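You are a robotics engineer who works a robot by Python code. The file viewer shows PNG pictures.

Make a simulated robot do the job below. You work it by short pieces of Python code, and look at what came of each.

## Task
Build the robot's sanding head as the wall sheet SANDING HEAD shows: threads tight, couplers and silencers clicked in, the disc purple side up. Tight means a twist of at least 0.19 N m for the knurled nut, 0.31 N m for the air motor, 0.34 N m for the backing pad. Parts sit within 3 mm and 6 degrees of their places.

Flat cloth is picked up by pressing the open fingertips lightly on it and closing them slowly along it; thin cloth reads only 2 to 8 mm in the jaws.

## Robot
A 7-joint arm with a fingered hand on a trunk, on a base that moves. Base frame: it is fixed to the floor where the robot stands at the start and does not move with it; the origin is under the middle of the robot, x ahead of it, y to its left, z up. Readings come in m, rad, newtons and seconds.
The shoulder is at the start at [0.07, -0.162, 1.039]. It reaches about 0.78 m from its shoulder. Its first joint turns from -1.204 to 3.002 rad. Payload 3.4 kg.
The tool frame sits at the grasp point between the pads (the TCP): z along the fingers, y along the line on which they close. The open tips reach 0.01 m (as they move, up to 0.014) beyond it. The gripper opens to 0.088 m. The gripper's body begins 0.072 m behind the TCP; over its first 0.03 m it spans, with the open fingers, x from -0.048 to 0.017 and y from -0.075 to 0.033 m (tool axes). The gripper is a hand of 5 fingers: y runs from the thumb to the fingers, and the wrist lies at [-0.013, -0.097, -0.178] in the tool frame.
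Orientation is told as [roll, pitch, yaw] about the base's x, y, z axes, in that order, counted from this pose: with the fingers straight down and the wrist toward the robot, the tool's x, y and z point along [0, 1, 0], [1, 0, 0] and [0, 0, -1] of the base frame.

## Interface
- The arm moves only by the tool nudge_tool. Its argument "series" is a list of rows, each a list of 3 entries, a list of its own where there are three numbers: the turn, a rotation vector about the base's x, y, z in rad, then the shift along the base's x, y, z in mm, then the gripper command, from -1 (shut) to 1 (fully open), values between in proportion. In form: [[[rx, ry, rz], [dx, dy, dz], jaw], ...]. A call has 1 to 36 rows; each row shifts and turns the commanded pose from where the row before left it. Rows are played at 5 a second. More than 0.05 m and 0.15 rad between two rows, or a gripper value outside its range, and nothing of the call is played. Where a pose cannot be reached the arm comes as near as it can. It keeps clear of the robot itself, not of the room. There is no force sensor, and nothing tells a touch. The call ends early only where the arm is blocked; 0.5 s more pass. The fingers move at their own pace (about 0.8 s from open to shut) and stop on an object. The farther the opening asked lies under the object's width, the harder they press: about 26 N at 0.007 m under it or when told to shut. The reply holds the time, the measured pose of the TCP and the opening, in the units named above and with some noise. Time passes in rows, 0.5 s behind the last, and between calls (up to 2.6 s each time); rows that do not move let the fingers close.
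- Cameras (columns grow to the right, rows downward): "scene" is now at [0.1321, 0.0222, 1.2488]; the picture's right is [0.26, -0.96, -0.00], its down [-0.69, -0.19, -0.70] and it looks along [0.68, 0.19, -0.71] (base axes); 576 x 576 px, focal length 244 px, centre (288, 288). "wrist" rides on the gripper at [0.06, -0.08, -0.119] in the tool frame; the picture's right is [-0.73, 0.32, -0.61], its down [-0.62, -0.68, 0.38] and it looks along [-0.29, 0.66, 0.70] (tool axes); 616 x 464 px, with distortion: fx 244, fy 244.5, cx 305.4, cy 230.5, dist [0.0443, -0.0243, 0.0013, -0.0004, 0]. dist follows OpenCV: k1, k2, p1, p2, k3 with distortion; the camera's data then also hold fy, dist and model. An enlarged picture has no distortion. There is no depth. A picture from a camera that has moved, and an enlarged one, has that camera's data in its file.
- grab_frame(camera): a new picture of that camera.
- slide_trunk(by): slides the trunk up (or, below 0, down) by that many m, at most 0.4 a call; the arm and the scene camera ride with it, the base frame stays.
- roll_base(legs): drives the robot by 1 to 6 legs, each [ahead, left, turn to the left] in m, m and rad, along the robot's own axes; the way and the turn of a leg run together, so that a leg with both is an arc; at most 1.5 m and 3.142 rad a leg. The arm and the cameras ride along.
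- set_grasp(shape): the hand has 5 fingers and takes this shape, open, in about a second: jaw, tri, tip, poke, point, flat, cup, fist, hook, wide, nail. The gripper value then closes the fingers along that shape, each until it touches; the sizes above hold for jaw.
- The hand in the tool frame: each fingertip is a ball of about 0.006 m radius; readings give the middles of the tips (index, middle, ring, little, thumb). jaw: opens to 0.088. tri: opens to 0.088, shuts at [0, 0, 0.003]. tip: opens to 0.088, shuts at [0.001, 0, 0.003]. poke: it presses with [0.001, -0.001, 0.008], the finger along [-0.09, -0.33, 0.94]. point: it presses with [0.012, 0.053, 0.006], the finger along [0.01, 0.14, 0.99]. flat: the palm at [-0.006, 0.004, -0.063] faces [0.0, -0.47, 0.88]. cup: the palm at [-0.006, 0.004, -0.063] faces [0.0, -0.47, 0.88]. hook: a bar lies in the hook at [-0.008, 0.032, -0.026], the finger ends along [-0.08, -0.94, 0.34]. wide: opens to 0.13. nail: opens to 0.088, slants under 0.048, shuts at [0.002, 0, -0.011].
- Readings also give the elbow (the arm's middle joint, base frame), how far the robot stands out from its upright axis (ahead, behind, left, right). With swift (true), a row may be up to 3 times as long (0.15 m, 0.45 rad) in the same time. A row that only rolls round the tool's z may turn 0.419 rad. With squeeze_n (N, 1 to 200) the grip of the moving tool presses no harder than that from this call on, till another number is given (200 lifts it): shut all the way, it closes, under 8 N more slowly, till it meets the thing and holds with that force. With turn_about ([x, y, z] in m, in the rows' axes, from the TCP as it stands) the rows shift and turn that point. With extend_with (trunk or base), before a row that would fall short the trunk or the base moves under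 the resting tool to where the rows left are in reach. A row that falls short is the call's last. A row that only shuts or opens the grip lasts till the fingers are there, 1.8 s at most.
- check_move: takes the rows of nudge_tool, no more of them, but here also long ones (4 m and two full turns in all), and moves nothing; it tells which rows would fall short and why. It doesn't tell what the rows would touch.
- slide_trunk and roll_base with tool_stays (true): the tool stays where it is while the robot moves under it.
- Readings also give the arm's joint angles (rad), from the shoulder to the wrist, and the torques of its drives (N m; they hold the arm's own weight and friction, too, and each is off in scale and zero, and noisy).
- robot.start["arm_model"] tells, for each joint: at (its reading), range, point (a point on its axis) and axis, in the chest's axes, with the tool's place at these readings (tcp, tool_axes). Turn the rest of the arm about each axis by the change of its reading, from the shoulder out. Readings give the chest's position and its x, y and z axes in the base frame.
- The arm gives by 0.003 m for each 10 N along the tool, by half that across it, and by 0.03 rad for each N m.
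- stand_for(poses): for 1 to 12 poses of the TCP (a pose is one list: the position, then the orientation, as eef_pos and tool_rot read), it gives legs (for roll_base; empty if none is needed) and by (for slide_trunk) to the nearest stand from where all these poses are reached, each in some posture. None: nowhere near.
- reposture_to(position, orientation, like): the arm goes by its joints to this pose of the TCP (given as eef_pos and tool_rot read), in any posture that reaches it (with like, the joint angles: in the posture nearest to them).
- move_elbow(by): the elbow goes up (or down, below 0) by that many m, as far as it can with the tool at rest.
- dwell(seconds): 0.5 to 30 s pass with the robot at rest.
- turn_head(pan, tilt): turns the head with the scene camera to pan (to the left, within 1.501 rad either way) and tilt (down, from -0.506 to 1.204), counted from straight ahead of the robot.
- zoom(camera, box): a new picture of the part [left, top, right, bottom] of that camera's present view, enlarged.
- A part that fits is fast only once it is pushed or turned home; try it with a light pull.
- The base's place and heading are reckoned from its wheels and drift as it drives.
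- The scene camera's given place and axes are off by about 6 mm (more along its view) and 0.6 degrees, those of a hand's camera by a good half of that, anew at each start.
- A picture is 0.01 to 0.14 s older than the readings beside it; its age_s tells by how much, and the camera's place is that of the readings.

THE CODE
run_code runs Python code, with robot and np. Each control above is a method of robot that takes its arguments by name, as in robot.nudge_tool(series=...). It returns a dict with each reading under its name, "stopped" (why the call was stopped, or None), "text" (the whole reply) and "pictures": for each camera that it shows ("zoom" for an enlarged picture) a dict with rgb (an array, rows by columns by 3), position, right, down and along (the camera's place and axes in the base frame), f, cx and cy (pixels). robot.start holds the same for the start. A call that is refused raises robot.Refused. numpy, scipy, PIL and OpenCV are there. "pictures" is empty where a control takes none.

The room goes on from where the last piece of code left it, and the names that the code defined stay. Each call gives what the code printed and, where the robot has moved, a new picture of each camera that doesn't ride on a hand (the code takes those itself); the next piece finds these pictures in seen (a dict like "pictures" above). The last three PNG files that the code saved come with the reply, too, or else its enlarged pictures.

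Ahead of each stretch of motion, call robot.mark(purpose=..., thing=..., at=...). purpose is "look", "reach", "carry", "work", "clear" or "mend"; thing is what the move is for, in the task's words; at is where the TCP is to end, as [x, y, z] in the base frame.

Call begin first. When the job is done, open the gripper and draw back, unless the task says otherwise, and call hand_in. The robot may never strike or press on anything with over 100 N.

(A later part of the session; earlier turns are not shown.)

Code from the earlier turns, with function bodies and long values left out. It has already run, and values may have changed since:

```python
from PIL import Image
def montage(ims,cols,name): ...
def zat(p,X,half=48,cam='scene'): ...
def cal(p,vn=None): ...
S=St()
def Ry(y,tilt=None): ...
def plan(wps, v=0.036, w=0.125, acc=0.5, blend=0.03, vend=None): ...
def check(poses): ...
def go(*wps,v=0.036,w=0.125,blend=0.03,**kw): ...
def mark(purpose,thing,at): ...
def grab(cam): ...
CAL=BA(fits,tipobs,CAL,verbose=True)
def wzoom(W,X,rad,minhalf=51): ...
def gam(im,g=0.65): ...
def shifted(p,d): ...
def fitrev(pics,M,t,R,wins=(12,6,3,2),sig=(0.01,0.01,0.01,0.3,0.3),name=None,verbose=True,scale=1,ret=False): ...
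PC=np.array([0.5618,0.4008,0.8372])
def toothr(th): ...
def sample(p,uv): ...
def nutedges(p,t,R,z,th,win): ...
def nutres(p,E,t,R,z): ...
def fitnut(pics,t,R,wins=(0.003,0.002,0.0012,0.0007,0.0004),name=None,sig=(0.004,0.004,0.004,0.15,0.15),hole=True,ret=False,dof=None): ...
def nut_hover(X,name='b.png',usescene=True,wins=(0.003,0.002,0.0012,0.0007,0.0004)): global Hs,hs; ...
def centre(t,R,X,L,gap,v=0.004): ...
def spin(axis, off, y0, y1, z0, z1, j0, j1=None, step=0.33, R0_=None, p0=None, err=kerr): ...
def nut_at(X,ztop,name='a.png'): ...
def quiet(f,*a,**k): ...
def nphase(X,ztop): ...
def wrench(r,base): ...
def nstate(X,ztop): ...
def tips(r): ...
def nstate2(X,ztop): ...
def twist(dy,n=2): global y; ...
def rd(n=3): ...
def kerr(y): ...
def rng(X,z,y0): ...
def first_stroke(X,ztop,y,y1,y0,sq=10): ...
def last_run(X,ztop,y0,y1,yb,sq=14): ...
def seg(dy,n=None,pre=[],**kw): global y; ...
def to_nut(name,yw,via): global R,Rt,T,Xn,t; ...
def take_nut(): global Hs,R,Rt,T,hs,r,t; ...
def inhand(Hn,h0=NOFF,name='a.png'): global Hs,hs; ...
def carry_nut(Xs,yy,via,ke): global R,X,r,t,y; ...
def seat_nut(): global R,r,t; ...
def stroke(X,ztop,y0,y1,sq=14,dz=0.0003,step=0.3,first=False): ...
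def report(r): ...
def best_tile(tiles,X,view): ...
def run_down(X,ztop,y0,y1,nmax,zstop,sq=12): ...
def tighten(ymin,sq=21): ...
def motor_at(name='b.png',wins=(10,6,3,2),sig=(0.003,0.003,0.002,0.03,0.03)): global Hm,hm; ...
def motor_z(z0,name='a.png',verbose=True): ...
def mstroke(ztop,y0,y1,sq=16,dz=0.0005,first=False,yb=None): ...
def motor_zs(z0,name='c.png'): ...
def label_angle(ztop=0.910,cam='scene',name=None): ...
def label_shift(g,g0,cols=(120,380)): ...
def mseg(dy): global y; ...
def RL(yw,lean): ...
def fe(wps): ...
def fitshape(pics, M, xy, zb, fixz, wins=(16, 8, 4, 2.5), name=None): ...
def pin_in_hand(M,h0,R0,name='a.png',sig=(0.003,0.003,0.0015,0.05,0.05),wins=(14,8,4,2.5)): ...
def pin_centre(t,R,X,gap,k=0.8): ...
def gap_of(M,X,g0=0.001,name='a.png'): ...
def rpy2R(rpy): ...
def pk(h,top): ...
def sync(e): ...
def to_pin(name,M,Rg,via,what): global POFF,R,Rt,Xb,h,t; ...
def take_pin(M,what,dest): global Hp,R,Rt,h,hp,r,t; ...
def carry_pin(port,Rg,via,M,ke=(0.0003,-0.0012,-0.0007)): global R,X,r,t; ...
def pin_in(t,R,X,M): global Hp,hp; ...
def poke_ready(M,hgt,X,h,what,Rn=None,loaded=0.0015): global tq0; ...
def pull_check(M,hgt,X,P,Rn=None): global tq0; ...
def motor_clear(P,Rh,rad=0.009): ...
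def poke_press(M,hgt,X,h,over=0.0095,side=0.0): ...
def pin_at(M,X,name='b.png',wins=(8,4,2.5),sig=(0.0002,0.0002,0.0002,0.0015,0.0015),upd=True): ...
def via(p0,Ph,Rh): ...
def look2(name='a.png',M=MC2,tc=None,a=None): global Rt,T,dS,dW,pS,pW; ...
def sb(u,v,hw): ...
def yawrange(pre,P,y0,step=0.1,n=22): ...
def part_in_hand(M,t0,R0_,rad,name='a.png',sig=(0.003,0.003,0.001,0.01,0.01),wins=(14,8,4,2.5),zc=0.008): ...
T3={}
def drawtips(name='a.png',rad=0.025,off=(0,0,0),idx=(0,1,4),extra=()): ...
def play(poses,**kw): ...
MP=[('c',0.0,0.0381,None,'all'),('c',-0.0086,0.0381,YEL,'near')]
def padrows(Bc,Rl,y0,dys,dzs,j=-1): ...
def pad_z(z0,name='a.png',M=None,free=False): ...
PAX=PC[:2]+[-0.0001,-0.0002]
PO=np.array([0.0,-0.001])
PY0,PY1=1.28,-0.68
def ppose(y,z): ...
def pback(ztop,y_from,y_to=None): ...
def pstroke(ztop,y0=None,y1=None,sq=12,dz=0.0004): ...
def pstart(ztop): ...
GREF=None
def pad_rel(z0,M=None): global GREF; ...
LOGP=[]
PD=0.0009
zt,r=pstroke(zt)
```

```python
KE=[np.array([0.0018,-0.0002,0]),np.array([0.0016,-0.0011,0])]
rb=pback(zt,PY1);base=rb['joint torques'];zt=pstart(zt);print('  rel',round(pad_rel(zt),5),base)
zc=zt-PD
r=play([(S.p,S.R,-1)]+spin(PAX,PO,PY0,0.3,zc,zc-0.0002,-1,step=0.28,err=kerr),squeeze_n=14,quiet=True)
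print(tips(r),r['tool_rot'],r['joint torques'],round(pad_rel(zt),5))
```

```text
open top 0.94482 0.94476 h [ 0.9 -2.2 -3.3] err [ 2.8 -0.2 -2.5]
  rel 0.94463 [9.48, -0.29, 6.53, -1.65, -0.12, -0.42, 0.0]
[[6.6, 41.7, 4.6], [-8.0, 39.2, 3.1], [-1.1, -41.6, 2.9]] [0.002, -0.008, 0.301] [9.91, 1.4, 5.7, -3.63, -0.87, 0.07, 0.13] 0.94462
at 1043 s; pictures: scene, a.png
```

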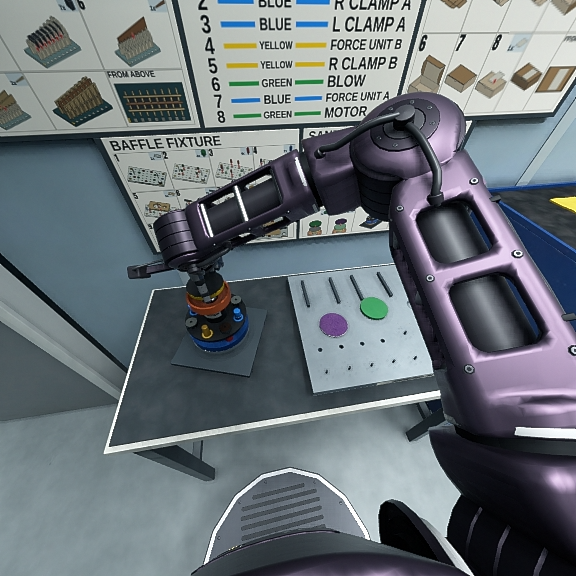

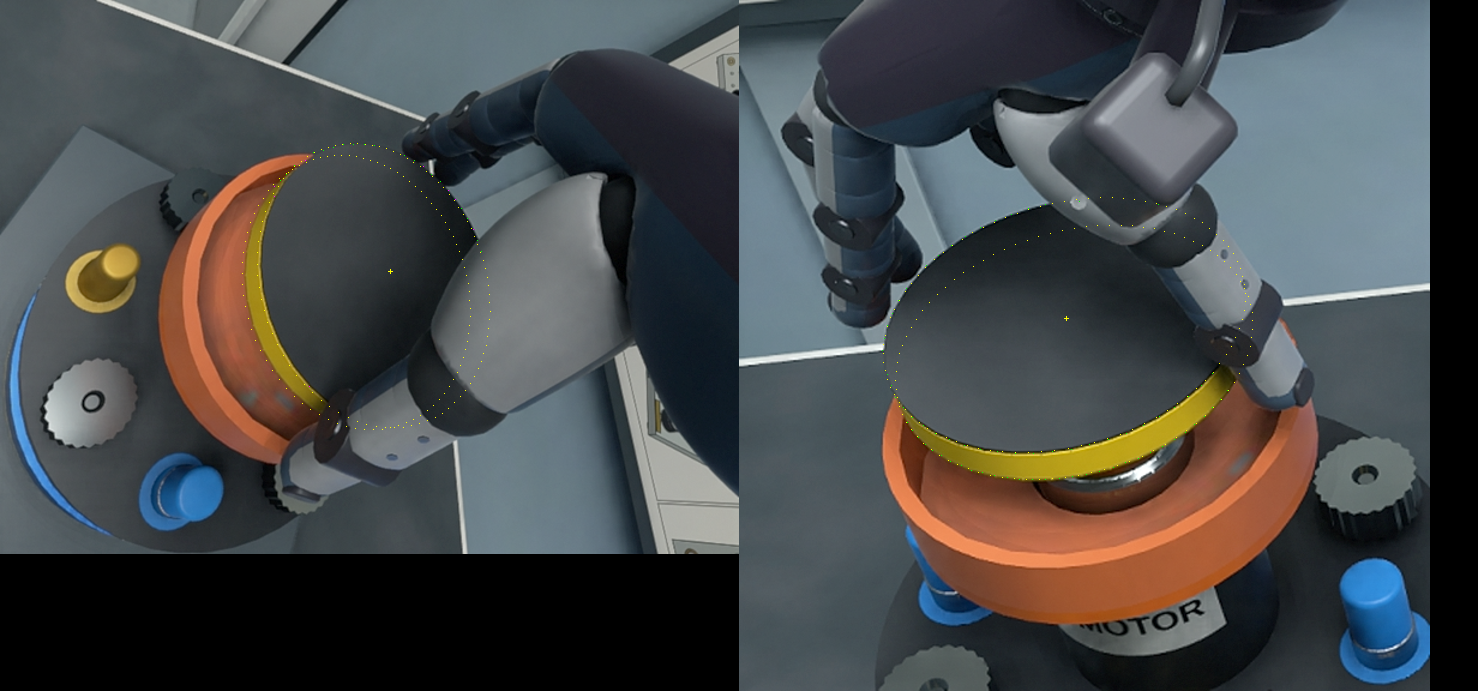

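```python
KE=[np.array([0.0024,0.0001,0]),np.array([0.0026,-0.0004,0])]
r=play(spin(PAX,PO,0.3,PY1,zc-0.0002,zc-0.0004,-1,step=0.28,err=kerr),quiet=True)
print(tips(r),r['tool_rot'],r['joint torques'],round(pad_rel(zt),5))
t,T,Rt,zs=pad_z(zt-0.0004,'b.png');print('end  top',round(t[2],5),round(zs,5),'h',np.round(Rt.T@(t-T)*1000,1),'err',np.round((T-S.p)*1000,1));zt=t[2]
```

```text
[[6.6, 41.7, 4.6], [-6.7, 40.8, 2.6], [-2.3, -41.2, 4.0]] [-0.001, -0.001, -0.677] [9.52, 5.97, 1.55, -3.7, -0.77, 0.37, 0.11] 0.94441
end  top 0.94447 0.94451 h [-0.5 -0.3 -3. ] err [ 2.2  0.9 -2.1]
at 1045 s; pictures: scene, b.png
```

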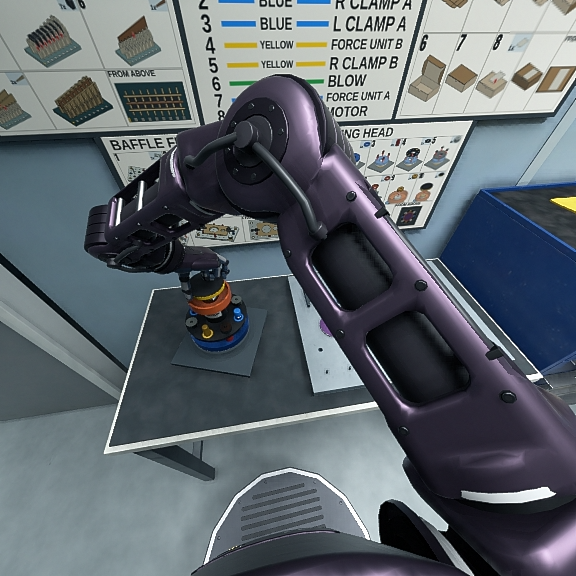

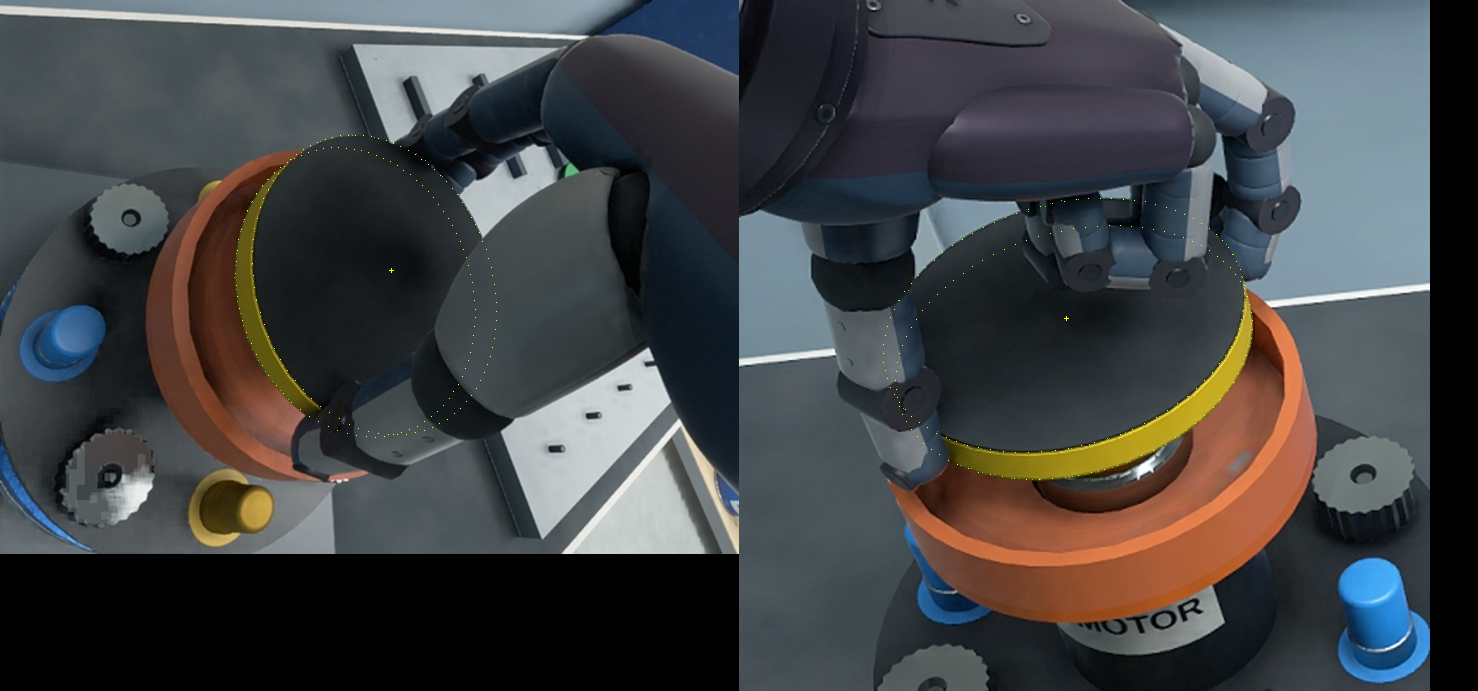

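```python
PD=0.0005
rb=pback(zt,PY1,1.1);base=rb['joint torques'];zt=pstart(zt);print('  rel',round(pad_rel(zt),5),base,rb['tool_rot'])
zc=S.p[2];yv=1.1
r=play([(S.p,S.R,-1)],squeeze_n=22,quiet=True);print(tips(r),r['tool_rot'],r['joint torques'][4:],wrench(r,base))
def pseg(dy):
    global yv
    yv+=dy;n=int(np.ceil(abs(dy)/0.14));r=play([ppose(yv-dy+dy*(i+1)/n,zc)+(-1,) for i in range(n)],quiet=True)
    print(round(yv,2),'yaw err',round(r['tool_rot'][2]-yv,4),tips(r),r['joint torques'][4:],wrench(r,base),round(pad_rel(zt),5));return r
r=pseg(-0.27)
```

```text
open top 0.94465 0.94443 h [-1.  -1.  -2.7] err [ 1.7  0.1 -2. ]
  rel 0.94431 [9.23, -0.15, 6.43, -1.98, -0.2, -0.31, 0.0] [0.001, -0.001, 1.107]
[[7.4, 39.8, 3.1], [-6.6, 40.7, 2.8], [1.3, -39.9, 2.8]] [0.0, -0.002, 1.105] [-0.45, -0.49, 0.0] (array([-1.6,  1.3, -0.9]), np.float64(0.02))
0.83 yaw err 0.001 [[7.4, 39.8, 3.1], [-7.3, 39.8, 3.1], [1.0, -41.3, 2.8]] [-0.69, 0.13, -0.06] (array([-3.8,  1.3, -2. ]), np.float64(0.03)) 0.94434
at 1050 s; pictures: scene, a.png
```

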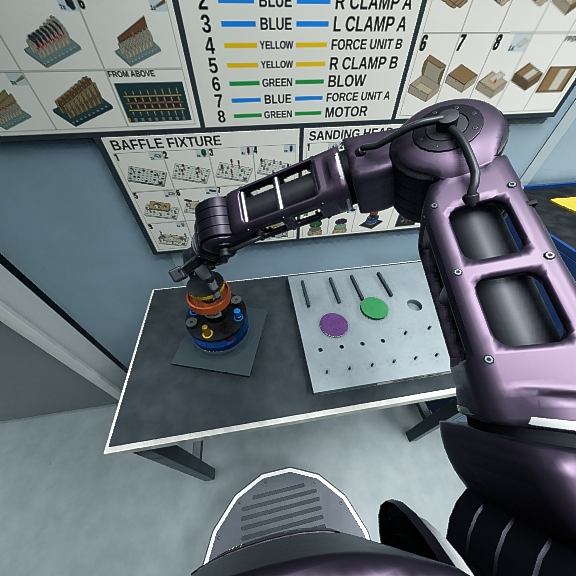

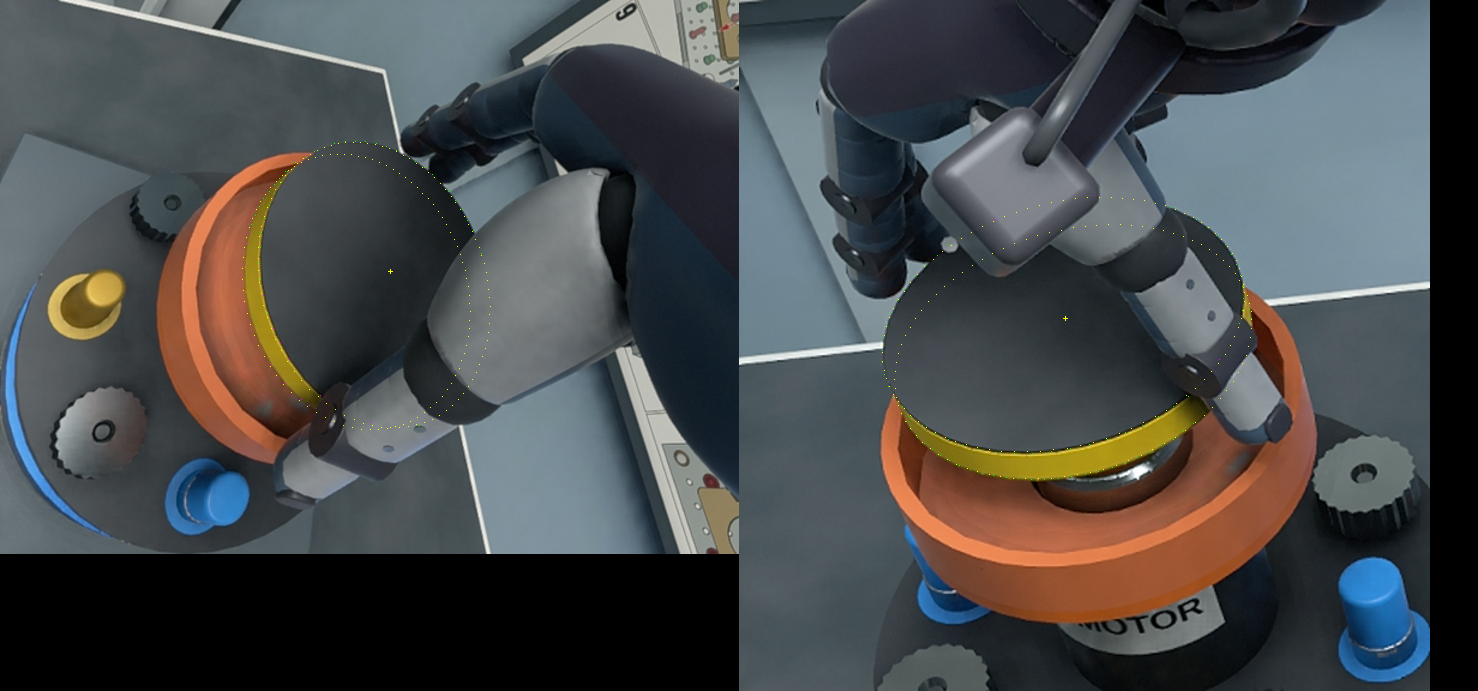

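```python
while yv>-0.45:
    r=pseg(-0.27)
    if tips(r)[2][0]<-2.2 or r['tool_rot'][2]-yv>0.008 or abs(wrench(r,base)[1])>0.2:break
```

```text
0.56 yaw err 0.001 [[8.4, 39.1, 3.3], [-7.3, 39.8, 3.1], [1.0, -41.3, 2.8]] [-1.0, 0.47, -0.01] (array([-4.4,  3.7, -2.1]), np.float64(0.08)) 0.94428
0.29 yaw err 0.001 [[8.4, 39.1, 3.3], [-7.3, 39.8, 3.1], [1.0, -41.3, 2.8]] [-0.94, 0.49, 0.07] (array([-3.4,  5.4, -1.1]), np.float64(0.13)) 0.94427
0.02 yaw err 0.004 [[6.9, 39.1, 2.8], [-7.3, 39.8, 3.1], [1.0, -41.6, 3.1]] [-0.93, 0.57, 0.1] (array([-2.3,  6.4, -0.2]), np.float64(0.14)) 0.94417
-0.25 yaw err 0.005 [[6.9, 39.1, 2.8], [-7.3, 39.8, 3.1], [1.7, -41.3, 2.3]] [-0.71, 0.86, 0.05] (array([-3.5,  6. ,  0.1]), np.float64(0.11)) 0.9441
-0.52 yaw err 0.003 [[6.9, 39.1, 2.8], [-7.3, 39.8, 3.1], [-0.6, -40.7, 3.1]] [-0.65, 0.98, 0.03] (array([-3.7,  8.1,  0.3]), np.float64(0.1)) 0.94403
at 1054 s; pictures: scene, 3602_zoom.png, 3606_zoom.png, 3610_zoom.png
```

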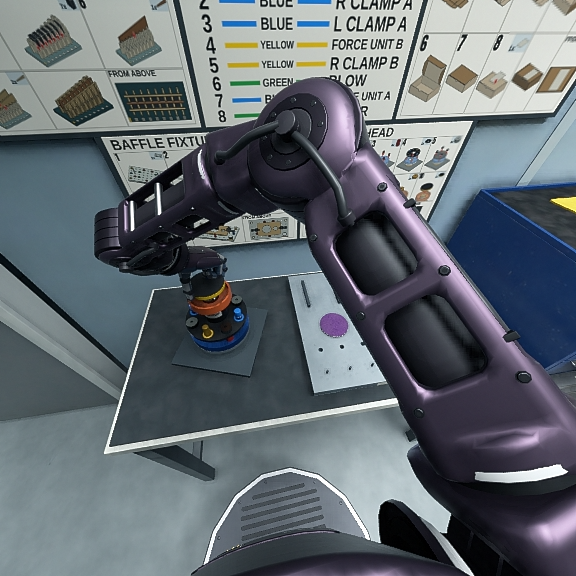

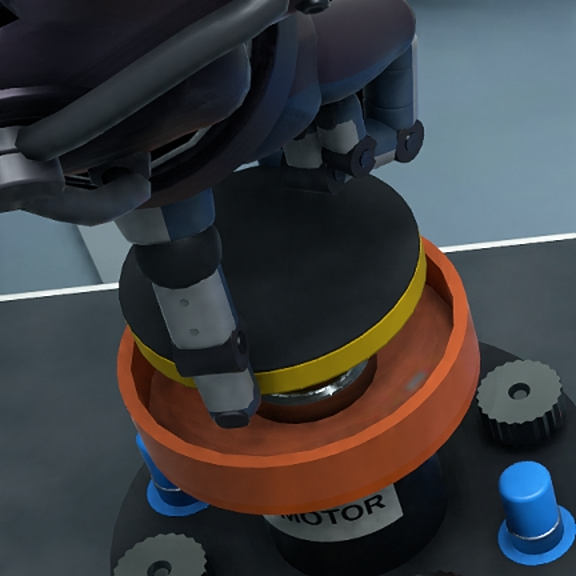

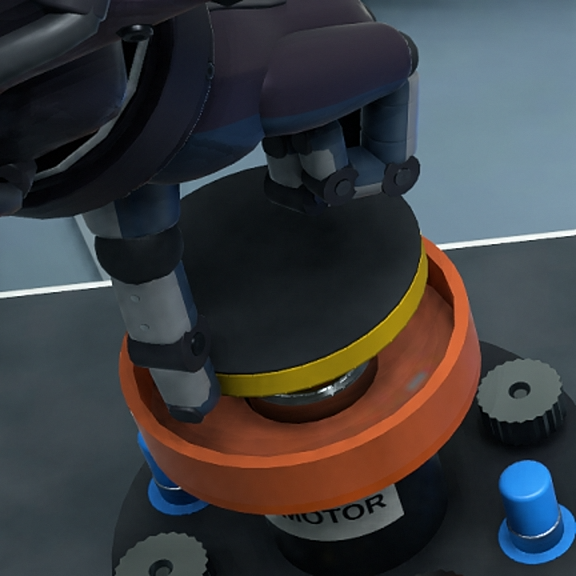

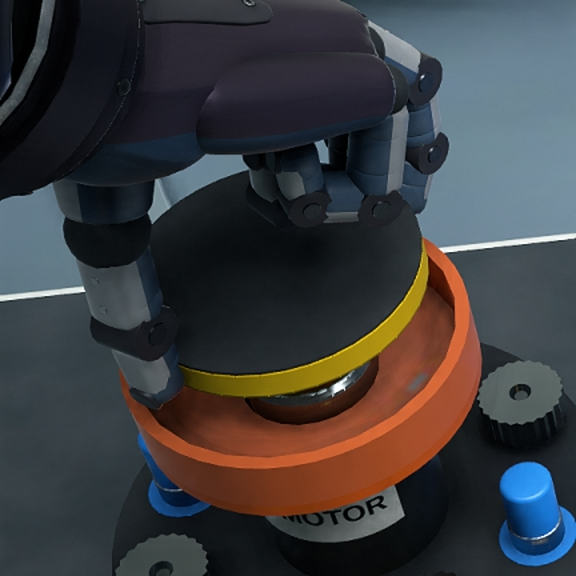

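```python
zt=0.9441
rb=pback(zt,yv,1.1);base=rb['joint torques'];zt=pstart(zt);print('  rel',round(pad_rel(zt),5),base,rb['tool_rot'])
zc=S.p[2];yv=1.1
r=play([(S.p,S.R,-1)],squeeze_n=22,quiet=True);print(tips(r),r['tool_rot'],r['joint torques'][4:],wrench(r,base))
while yv>-0.45:
    r=pseg(-0.27)
    if tips(r)[2][0]<-2.2 or r['tool_rot'][2]-yv>0.009 or abs(wrench(r,base)[1])>0.24:break
```

```text
open top 0.94441 0.94415 h [-0.3 -0.6 -3.2] err [ 2.2 -0.6 -2.3]
  rel 0.94398 [9.18, 0.74, 6.38, -1.93, -0.22, -0.32, -0.06] [-0.001, -0.001, 1.106]
[[8.2, 39.8, 3.0], [-5.9, 39.1, 1.8], [1.2, -41.8, 2.5]] [-0.003, 0.0, 1.102] [-0.43, -0.44, -0.02] (array([-0.7,  1. , -0.5]), np.float64(0.05))
0.83 yaw err 0.007 [[8.9, 39.9, 3.5], [-6.1, 39.7, 2.2], [-0.9, -41.2, 3.1]] [-0.77, 0.06, 0.04] (array([-2.8,  2. , -2.3]), np.float64(0.18)) 0.94404
0.56 yaw err 0.004 [[7.1, 39.8, 3.1], [-7.2, 40.5, 2.7], [1.1, -41.0, 2.8]] [-0.91, 0.32, 0.08] (array([-2.7,  4. , -1.2]), np.float64(0.22)) 0.94405
0.29 yaw err -0.001 [[7.1, 39.8, 3.1], [-7.2, 40.5, 2.7], [1.1, -41.0, 2.8]] [-0.92, 0.66, 0.08] (array([-3.5,  4.2, -2.2]), np.float64(0.23)) 0.94398
0.02 yaw err 0.006 [[7.1, 39.8, 3.1], [-7.2, 40.5, 2.7], [1.1, -41.0, 2.8]] [-0.88, 0.9, 0.03] (array([-3.9,  6.2,  0.1]), np.float64(0.18)) 0.94389
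-0.25 yaw err 0.009 [[7.8, 40.2, 2.7], [-7.2, 40.5, 2.7], [0.3, -40.6, 3.5]] [-0.6, 0.95, 0.06] (array([-3.7,  5.6, -0.1]), np.float64(0.22)) 0.94377
at 1065 s; pictures: scene, a.png
```

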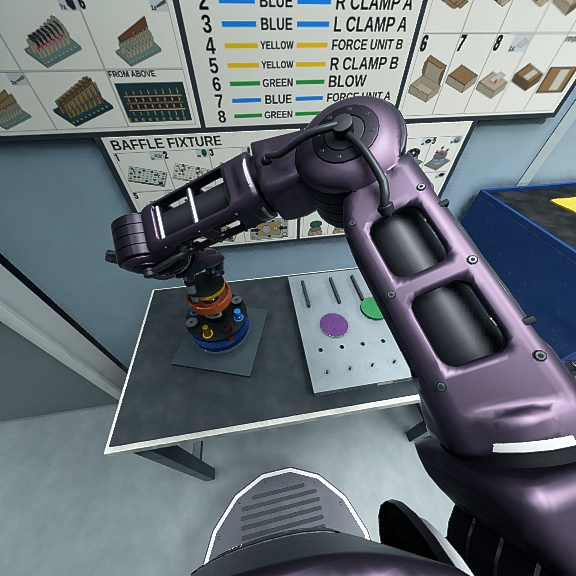

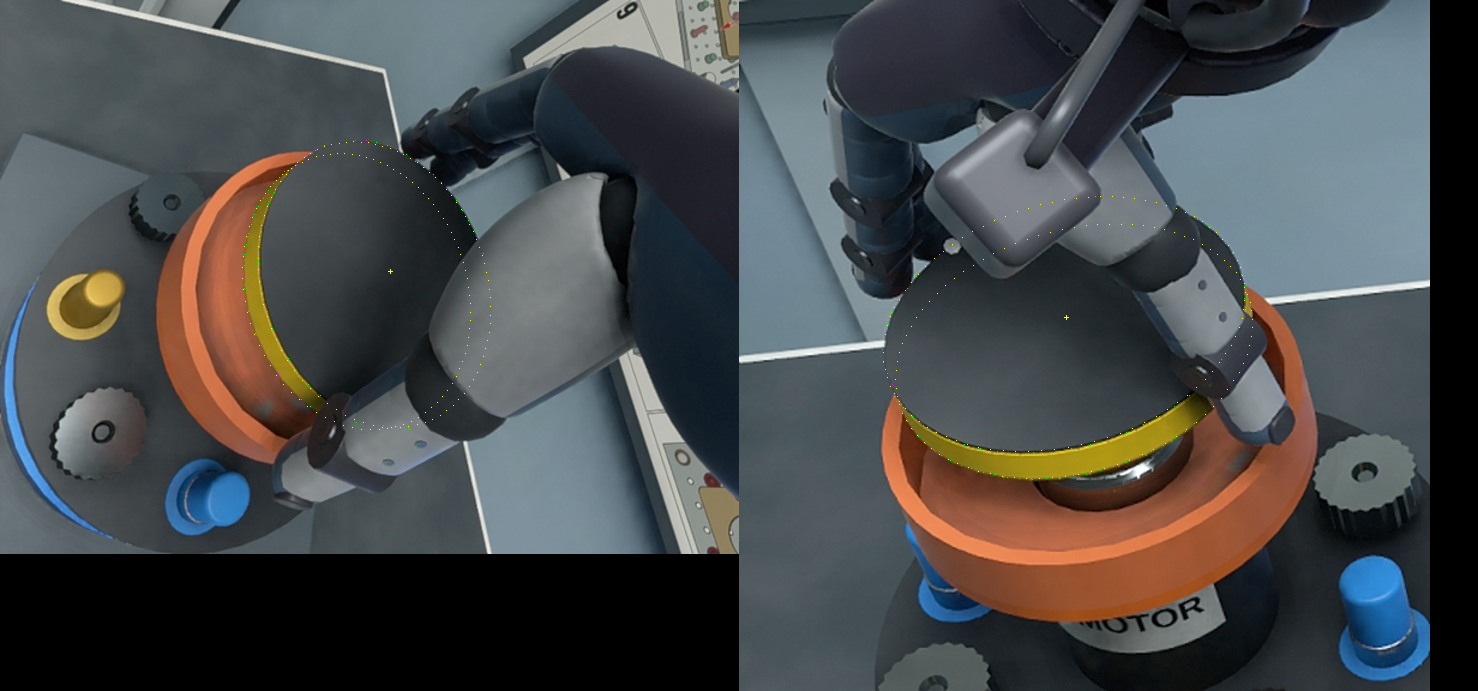

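```python
base=list(np.mean([[9.23,-0.15,6.43,-1.98,-0.2,-0.31,0.0],[9.18,0.74,6.38,-1.93,-0.22,-0.32,-0.06]],0));base[6]=0.03
r=pseg(-0.22);r=pseg(-0.21)
```

```text
-0.47 yaw err 0.003 [[8.2, 38.8, 3.8], [-7.2, 40.5, 2.7], [-1.1, -40.5, 2.9]] [-0.75, 1.12, 0.0] (array([-4.4,  7.7, -1.4]), np.float64(0.04)) 0.9437
-0.68 yaw err 0.005 [[7.4, 38.4, 3.1], [-7.2, 40.5, 2.7], [-0.8, -42.3, 3.2]] [-0.5, 0.74, 0.05] (array([-2.7,  7.3,  1.2]), np.float64(0.09)) 0.94374
at 1067 s; pictures: scene, 3648_zoom.png, 3652_zoom.png
```

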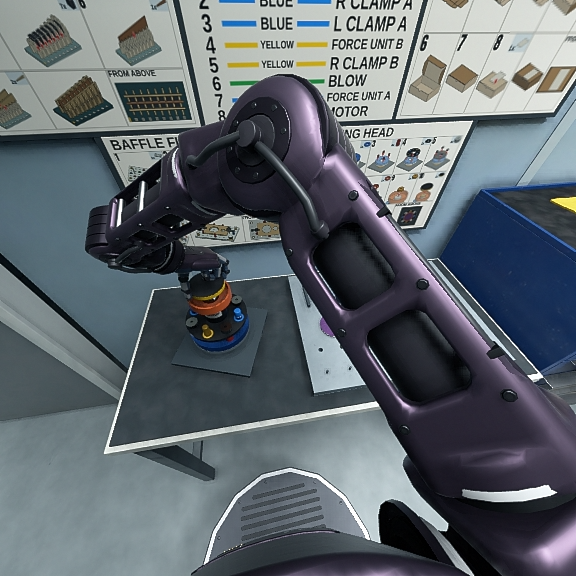

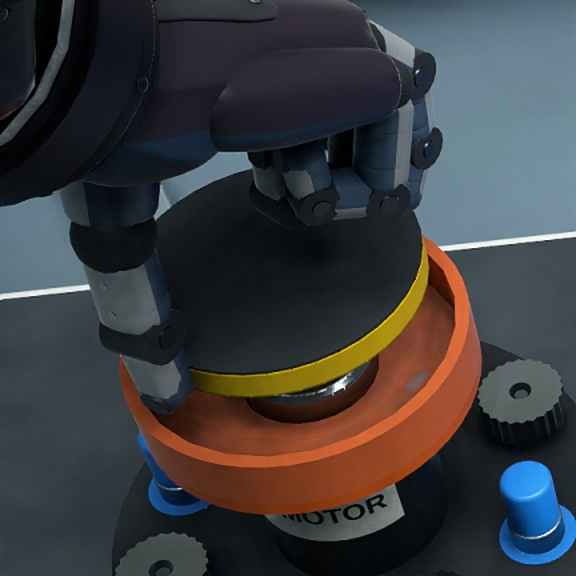

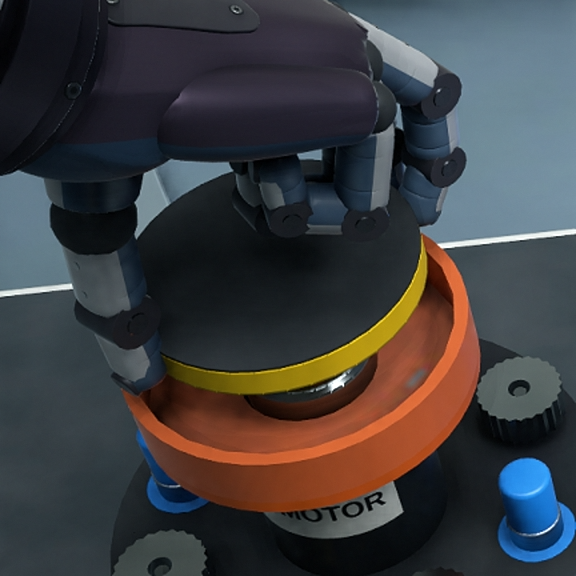

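```python
zt=0.9438
rb=pback(zt,yv,1.1);b_=rb['joint torques'];zt=pstart(zt);print('  rel',round(pad_rel(zt),5),b_,rb['tool_rot'])
zc=S.p[2];yv=1.1
r=play([(S.p,S.R,-1)],squeeze_n=22,quiet=True);print(tips(r),r['tool_rot'],r['joint torques'][4:],wrench(r,base))
while yv>-0.45:
    r=pseg(-0.27)
    if tips(r)[2][0]<-2.2 or r['tool_rot'][2]-yv>0.011 or abs(wrench(r,base)[1])>0.2:break
```

```text
open top 0.94398 0.9438 h [-0.4 -0.6 -2.8] err [ 2.1 -0.5 -2.1]
  rel 0.94366 [9.12, 0.97, 6.4, -1.92, -0.23, -0.5, -0.02] [0.002, -0.005, 1.113]
[[8.4, 41.0, 3.1], [-6.7, 41.2, 3.8], [-0.2, -41.9, 2.9]] [0.004, -0.003, 1.106] [-0.44, -0.63, 0.04] (array([-0.7,  1.4, -1.7]), np.float64(-0.0))
0.83 yaw err 0.004 [[8.7, 40.5, 3.0], [-6.7, 41.2, 3.8], [-0.1, -40.2, 2.3]] [-0.61, -0.3, 0.03] (array([-1.2,  1.9, -2. ]), np.float64(0.01)) 0.94368
0.56 yaw err 0.004 [[8.0, 39.6, 2.4], [-8.1, 41.4, 3.0], [1.1, -40.3, 3.6]] [-0.68, -0.05, 0.18] (array([-1.2,  2.9, -1.7]), np.float64(0.18)) 0.94363
0.29 yaw err 0.006 [[8.0, 39.6, 2.4], [-8.1, 41.4, 3.0], [0.0, -39.3, 2.7]] [-0.91, 0.37, 0.16] (array([-2.2,  5.3, -0.8]), np.float64(0.18)) 0.94359
0.02 yaw err 0.011 [[8.0, 39.6, 2.4], [-6.9, 41.0, 2.8], [-1.3, -40.6, 2.2]] [-0.79, 0.7, 0.18] (array([-3. ,  5.6, -0.2]), np.float64(0.23)) 0.94352
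at 1074 s; pictures: scene, a.png
```

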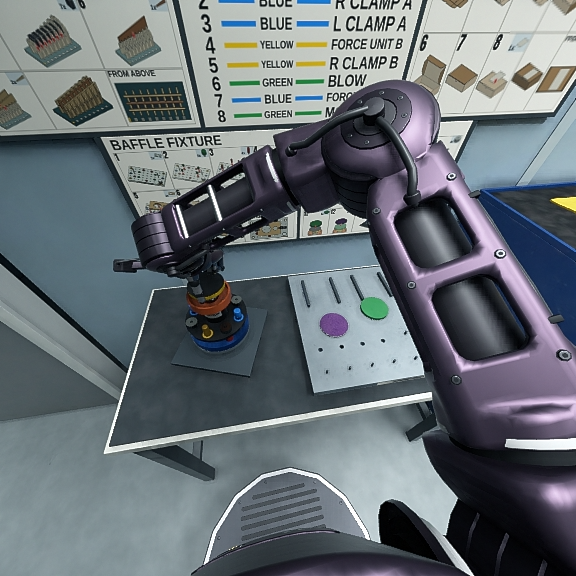

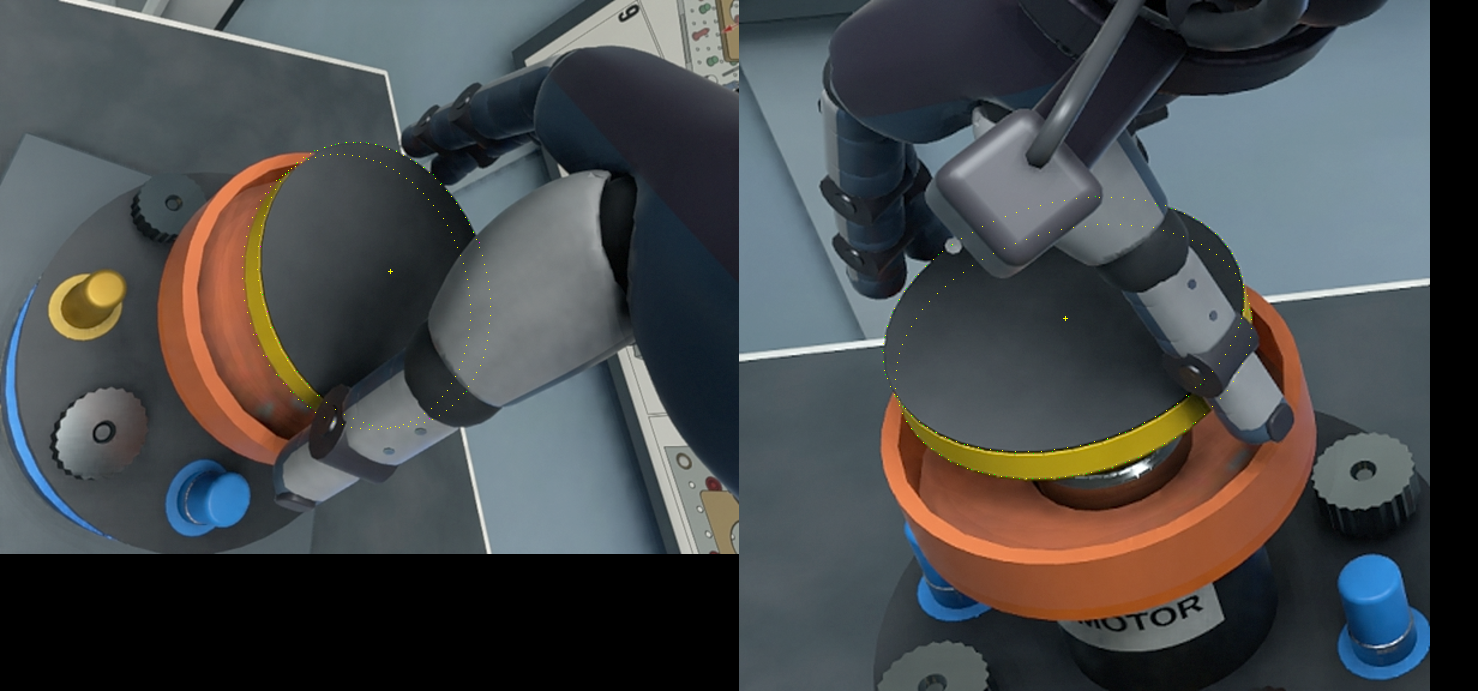

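```python
while yv>-0.6:
    r=pseg(-0.135)
    if tips(r)[2][0]<-6 or abs(wrench(r,base)[1])>0.55:break
```

```text
-0.11 yaw err 0.009 [[8.0, 39.6, 2.4], [-6.9, 41.0, 2.8], [-1.3, -40.6, 2.2]] [-0.78, 0.92, 0.24] (array([-3.3,  6.7,  0.1]), np.float64(0.31)) 0.94347
-0.25 yaw err 0.011 [[8.0, 39.6, 2.4], [-6.9, 41.0, 2.8], [-0.8, -40.9, 1.6]] [-0.8, 1.12, 0.26] (array([-3.6,  7. , -0.6]), np.float64(0.33)) 0.94343
-0.39 yaw err 0.017 [[8.0, 39.6, 2.4], [-6.9, 41.0, 2.8], [-0.8, -40.9, 1.6]] [-0.57, 1.11, 0.35] (array([-3.6,  7.1, -0.2]), np.float64(0.46)) 0.94334
-0.52 yaw err 0.018 [[8.0, 39.6, 2.4], [-6.4, 41.5, 2.7], [-1.7, -41.6, 0.9]] [-0.57, 1.24, 0.63] (array([-2.7,  9.4,  1.7]), np.float64(0.8)) 0.94351
at 1076 s; pictures: scene, 3690_zoom.png, 3694_zoom.png, 3698_zoom.png
```

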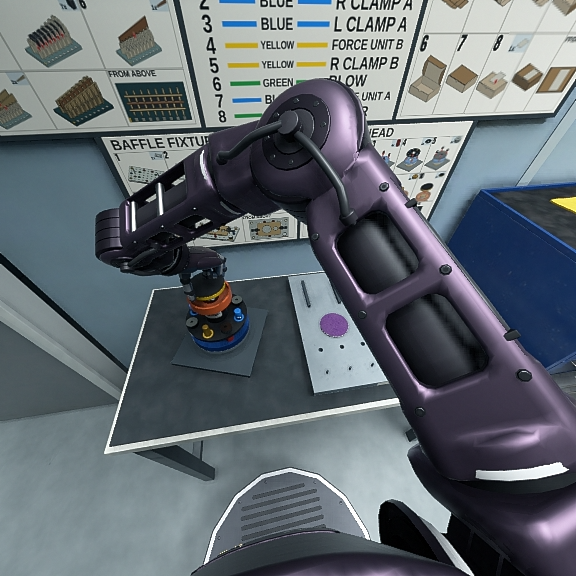

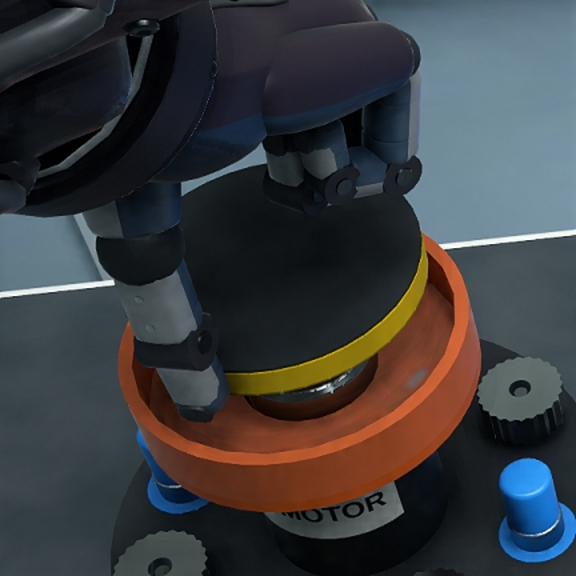

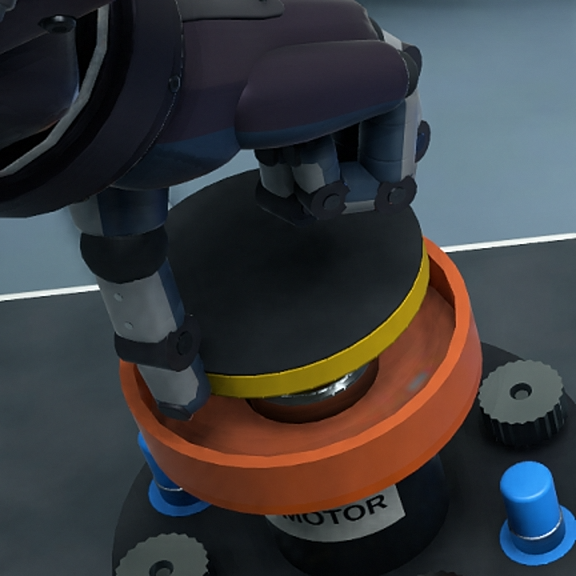

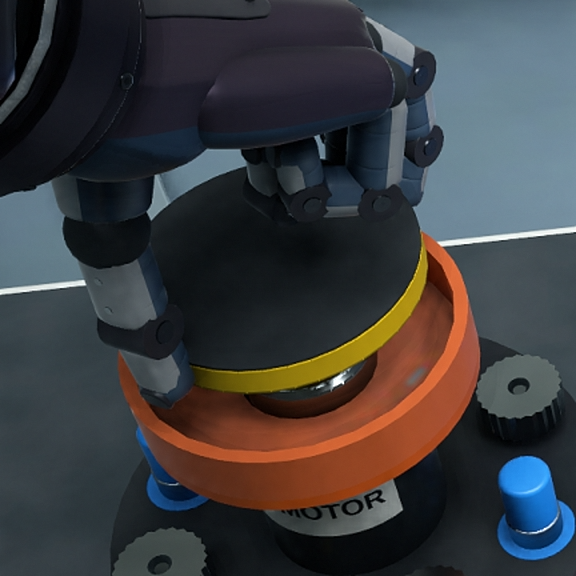

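```python
rl=r;mark('clear','backing pad',S.p+[0,0,0.03])
r=play([(S.p,S.R,1)],nocheck=True);print('twist against the open hand',wrench(rl,r['joint torques']),'yaw give',round(rl['tool_rot'][2]-r['tool_rot'][2],4))
t,T,Rt,zs=pad_z(0.9435,'a.png',free=True);print(t,zs,round(pad_rel(0.9435),5),(T-S.p)*1000)
ZPAD=0.9436
```

```text
t 1081.5 pos [0.5625 0.3995 0.9411] rot [-0.005, 0.002, -0.512] w 0.0828 | err mm [ 2.3 -0.5 -2.2] mrad [-3.  4.  8.] stopped None
   q [2.058, -0.182, -2.161, 1.408, -1.482, 1.415, -0.937] tq [8.89, 3.32, 3.82, -3.01, -0.46, 0.28, -0.01] chest z 1.1033
twist against the open hand (array([-0.8,  4.4, -0.1]), np.float64(0.78)) yaw give 0.01
  fit t [0.5617 0.4006 0.9437] axis deg [-0.42 -0.16 57.29] rms 0.4 n 135 / 138
[0.5617 0.4006 0.9437] 0.9435921013652342 0.94357 [ 3.1958 -0.2289 -1.7956]
at 1082 s; pictures: scene, a.png
```

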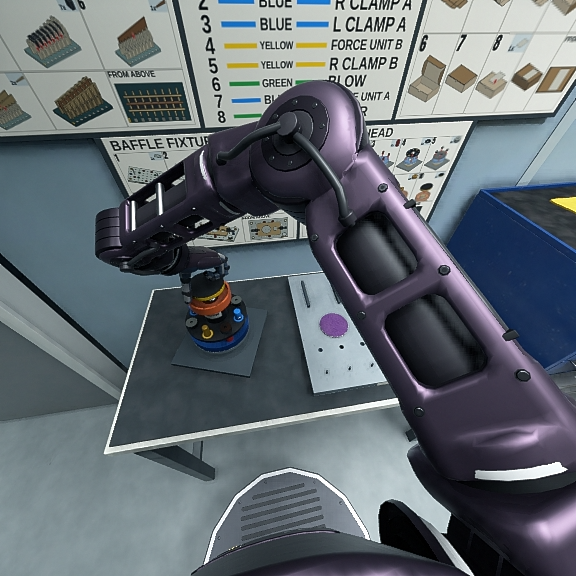

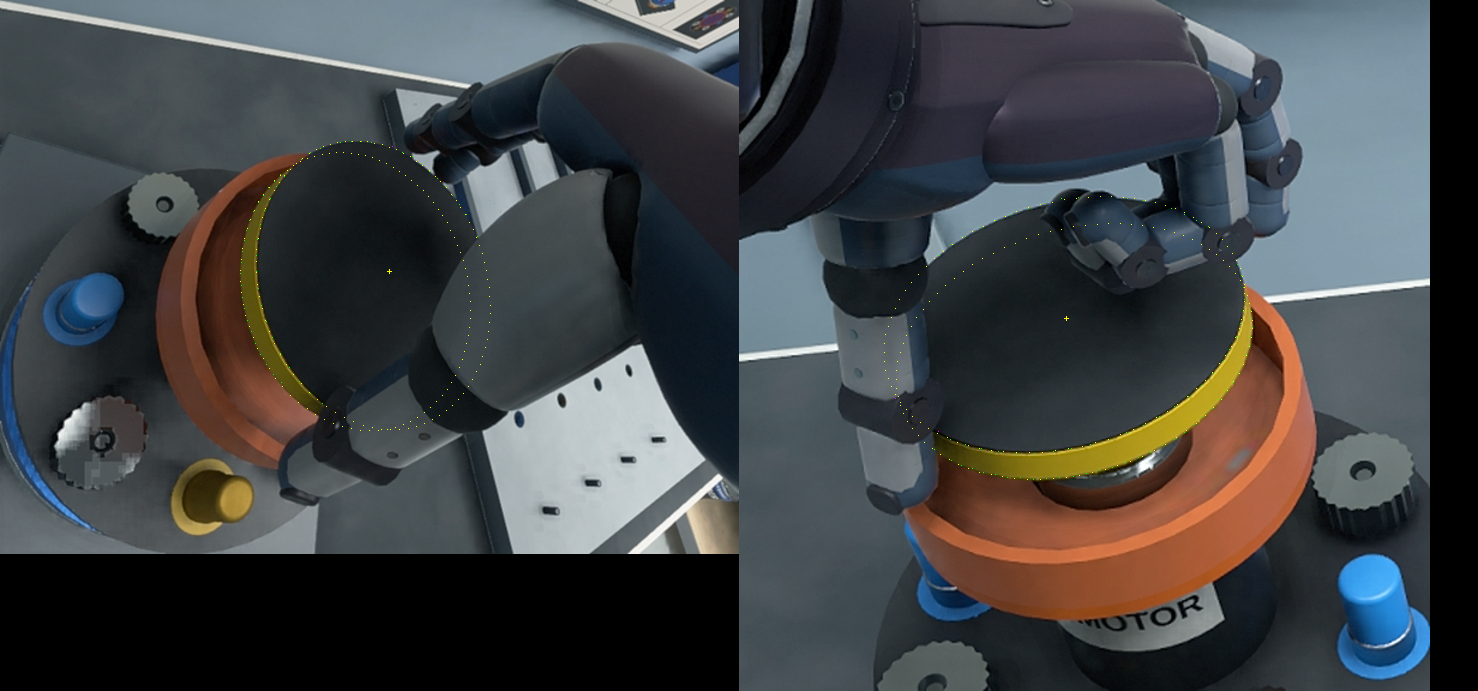

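```python
sync([0.0028,-0.0003,-0.002])
GXg=np.r_[CAL['green'][:2],0.7587];GYw=-0.3
mark('reach','green interface pad',GXg+[0,0,0.01])
wps=[(S.p+[0,0,0.032],),([0.585,0.29,0.975],Ry(-0.4)),(GXg+[-0.01,0.05,0.10],Ry(GYw)),(GXg+[0,0,0.045],Ry(GYw))]
pl=plan(wps,v=0.04,blend=0.015);print(len(pl),check(pl));print(np.round([p_ for p_,_,_ in pl[:6]],3))
r=play(pl)
MN0=[('c',0.010,0.038,None,'all'),('c',0.002,0.038,None,'near')]
W=grab('wrist');pW=wzoom(W,GXg+[0,0,0.005],0.05)
xy,MN=fitshape([pW,T3['green']],MN0,GXg[:2]+[0.001,0],0.7587,[0],wins=(12,8,4,2.5),name='a.png')
SF=grab('scene');pF=cal(zat(SF,PC+[0,0,0.06],36));Image.fromarray(pF['rgb']).save('b.png')
TW5={'purple':wzoom(W,np.r_[CAL['purple'][:3]],0.05)};W5=W;Image.fromarray(W['rgb']).save('c.png')
```

```text
16 None
[[0.562 0.401 0.951]
 [0.564 0.395 0.972]
 [0.571 0.359 0.974]
 [0.579 0.322 0.975]
 [0.586 0.285 0.972]
 [0.594 0.251 0.957]]
t 1085.3 pos [ 0.6565 -0.0141  0.8032] rot [0.001, -0.002, -0.298] w 0.0828 | err mm [ 1.2 -2.2 -0.5] mrad [ 0. -2.  2.] stopped None
   q [1.644, 1.136, -2.117, 1.822, -2.412, 1.0, -1.524] tq [7.33, -0.78, 6.05, 0.37, -0.53, 0.11, 0.09] chest z 1.1061
rms 0.41 [array([ 0.6555, -0.0108]), array([ 0.6592, -0.0137])]
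[['c', 0.01, 0.03829, None, 'all'], ['c', -0.0004, 0.03811, None, 'near']]
at 1085 s; pictures: scene, a.png, b.png, c.png
```

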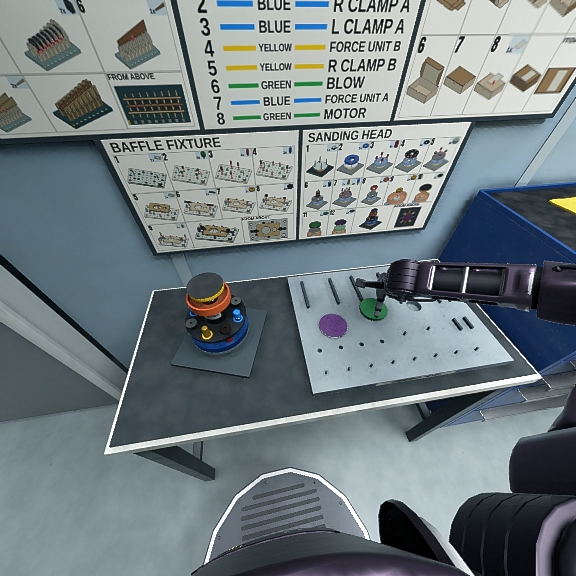

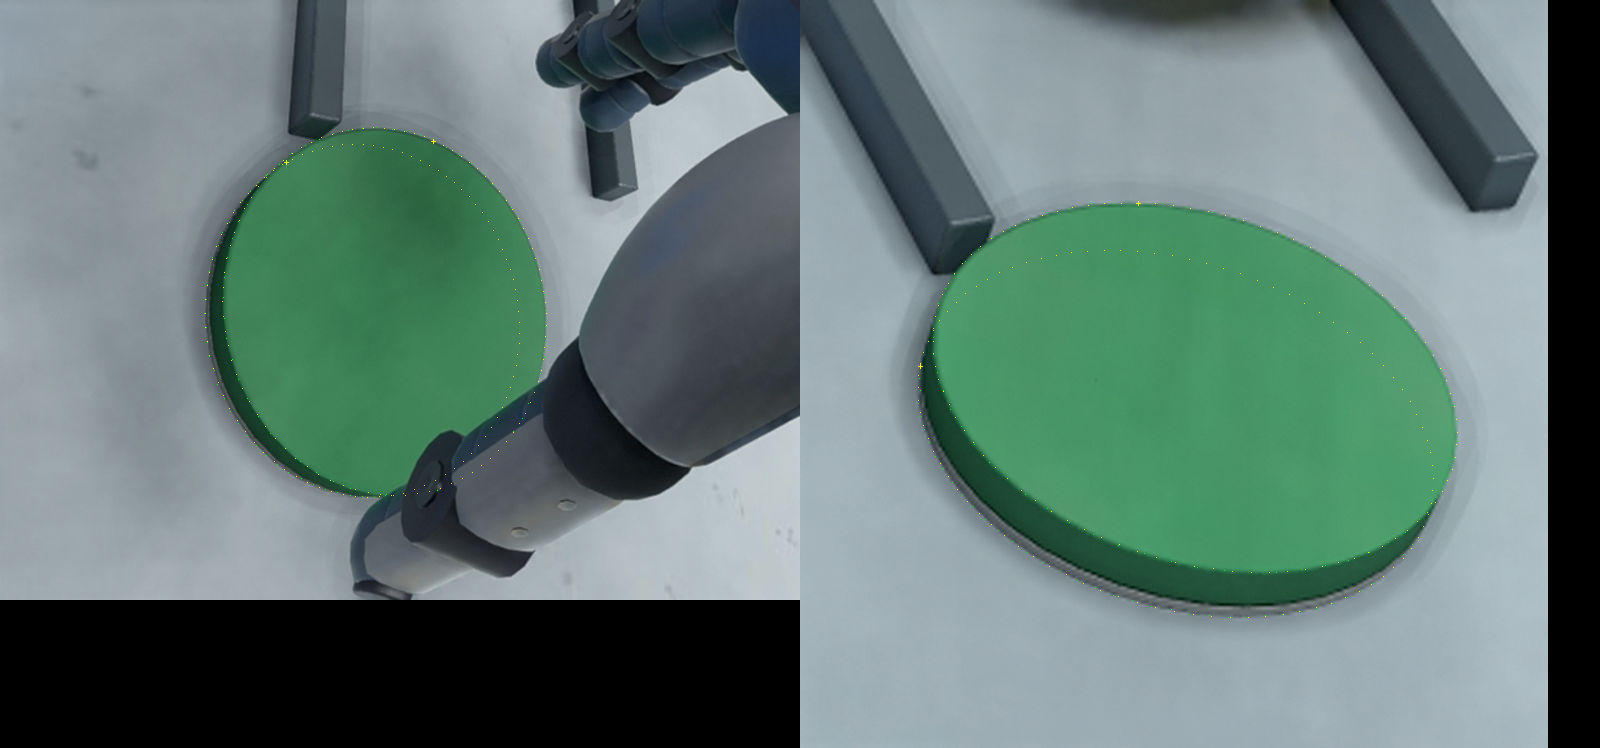

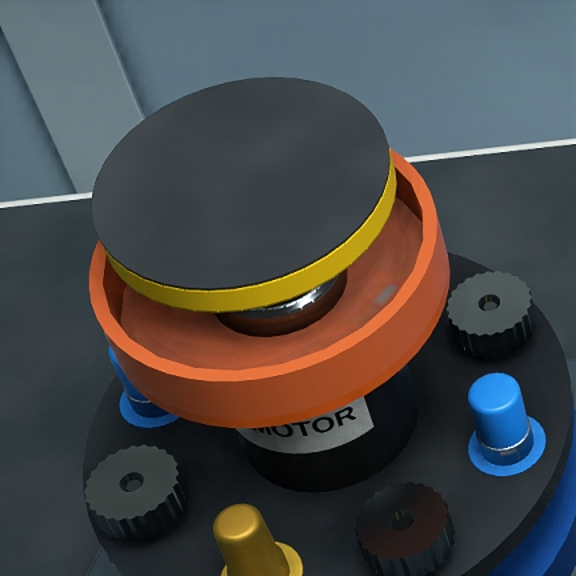

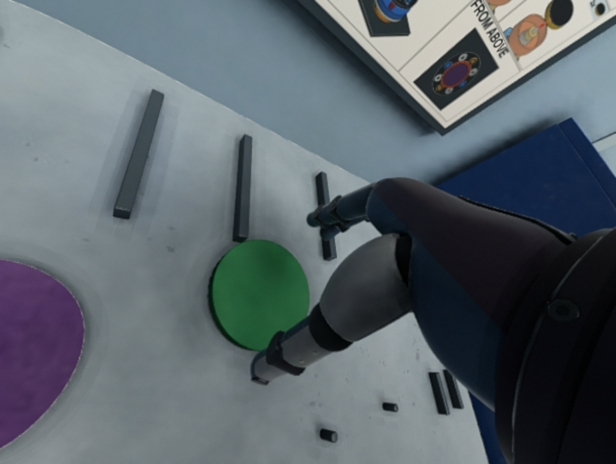

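```python
GRN=(1,-2,1)
MN=[('c',0.0103,0.0382,None,'all'),('c',0.0024,0.0382,GRN,'near')]
t,R,h,Rt=part_in_hand(MN,np.array([0.6555,-0.0108,0.7587]),np.eye(3),0.05,zc=0.005,sig=(0.003,0.003,0.0005,0.005,0.005),wins=(8,4,2.5))
P=S.p+Rt@(h-np.array([-0.0005,-0.0005,0.0078]));tq0=S.last['joint torques']
r=go((P+[0,0,0.010],),(P,),v=0.010,blend=0.003)
t,R,h,Rt=part_in_hand(MN,t,np.eye(3),0.058,zc=0.005,sig=(0.003,0.003,0.001,0.003,0.003),wins=(10,6,4,2.5));print(wrench(r,tq0))
SF=grab('scene');montage([gam(Image.fromarray(zat(SF,GXg+[0,0,0.01],22)['rgb']),0.7)],1,'b.png')
```

```text
fit t [ 0.6556 -0.0108  0.7584] axis deg [-0.1   0.09 57.3 ] rms 0.46 n 82 / 83
in hand [ 2.  -1.1 45.8] tips [[7.6, 48.9, 1.7], [-6.9, 49.7, 4.7], [-21.0, -6.1, -47.4], [0.1, -50.5, 0.8]] 0.0828
t 1086.8 pos [ 0.6561 -0.0111  0.7668] rot [0.003, -0.008, -0.297] w 0.0828 | err mm [ 0.5 -1.8  1.1] mrad [ 1. -9.  3.] stopped None
   q [1.539, 1.087, -2.117, 1.761, -2.501, 0.948, -1.433] tq [5.71, -0.74, 4.4, 0.54, -0.12, -0.02, 0.0] chest z 1.105
  fit t [ 0.6553 -0.012   0.7572] axis deg [-0.03  0.02 57.3 ] rms 0.57 n 52 / 54
in hand [-1.2 -0.1  9.8] tips [[7.6, 48.9, 1.7], [-7.4, 49.8, 3.2], [-21.0, -6.1, -47.4], [0.1, -50.5, 0.8]] 0.0828
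(array([ 0.1, -0.8,  4.1]), np.float64(-0.07))
at 1087 s; pictures: scene, a.png, b.png
```

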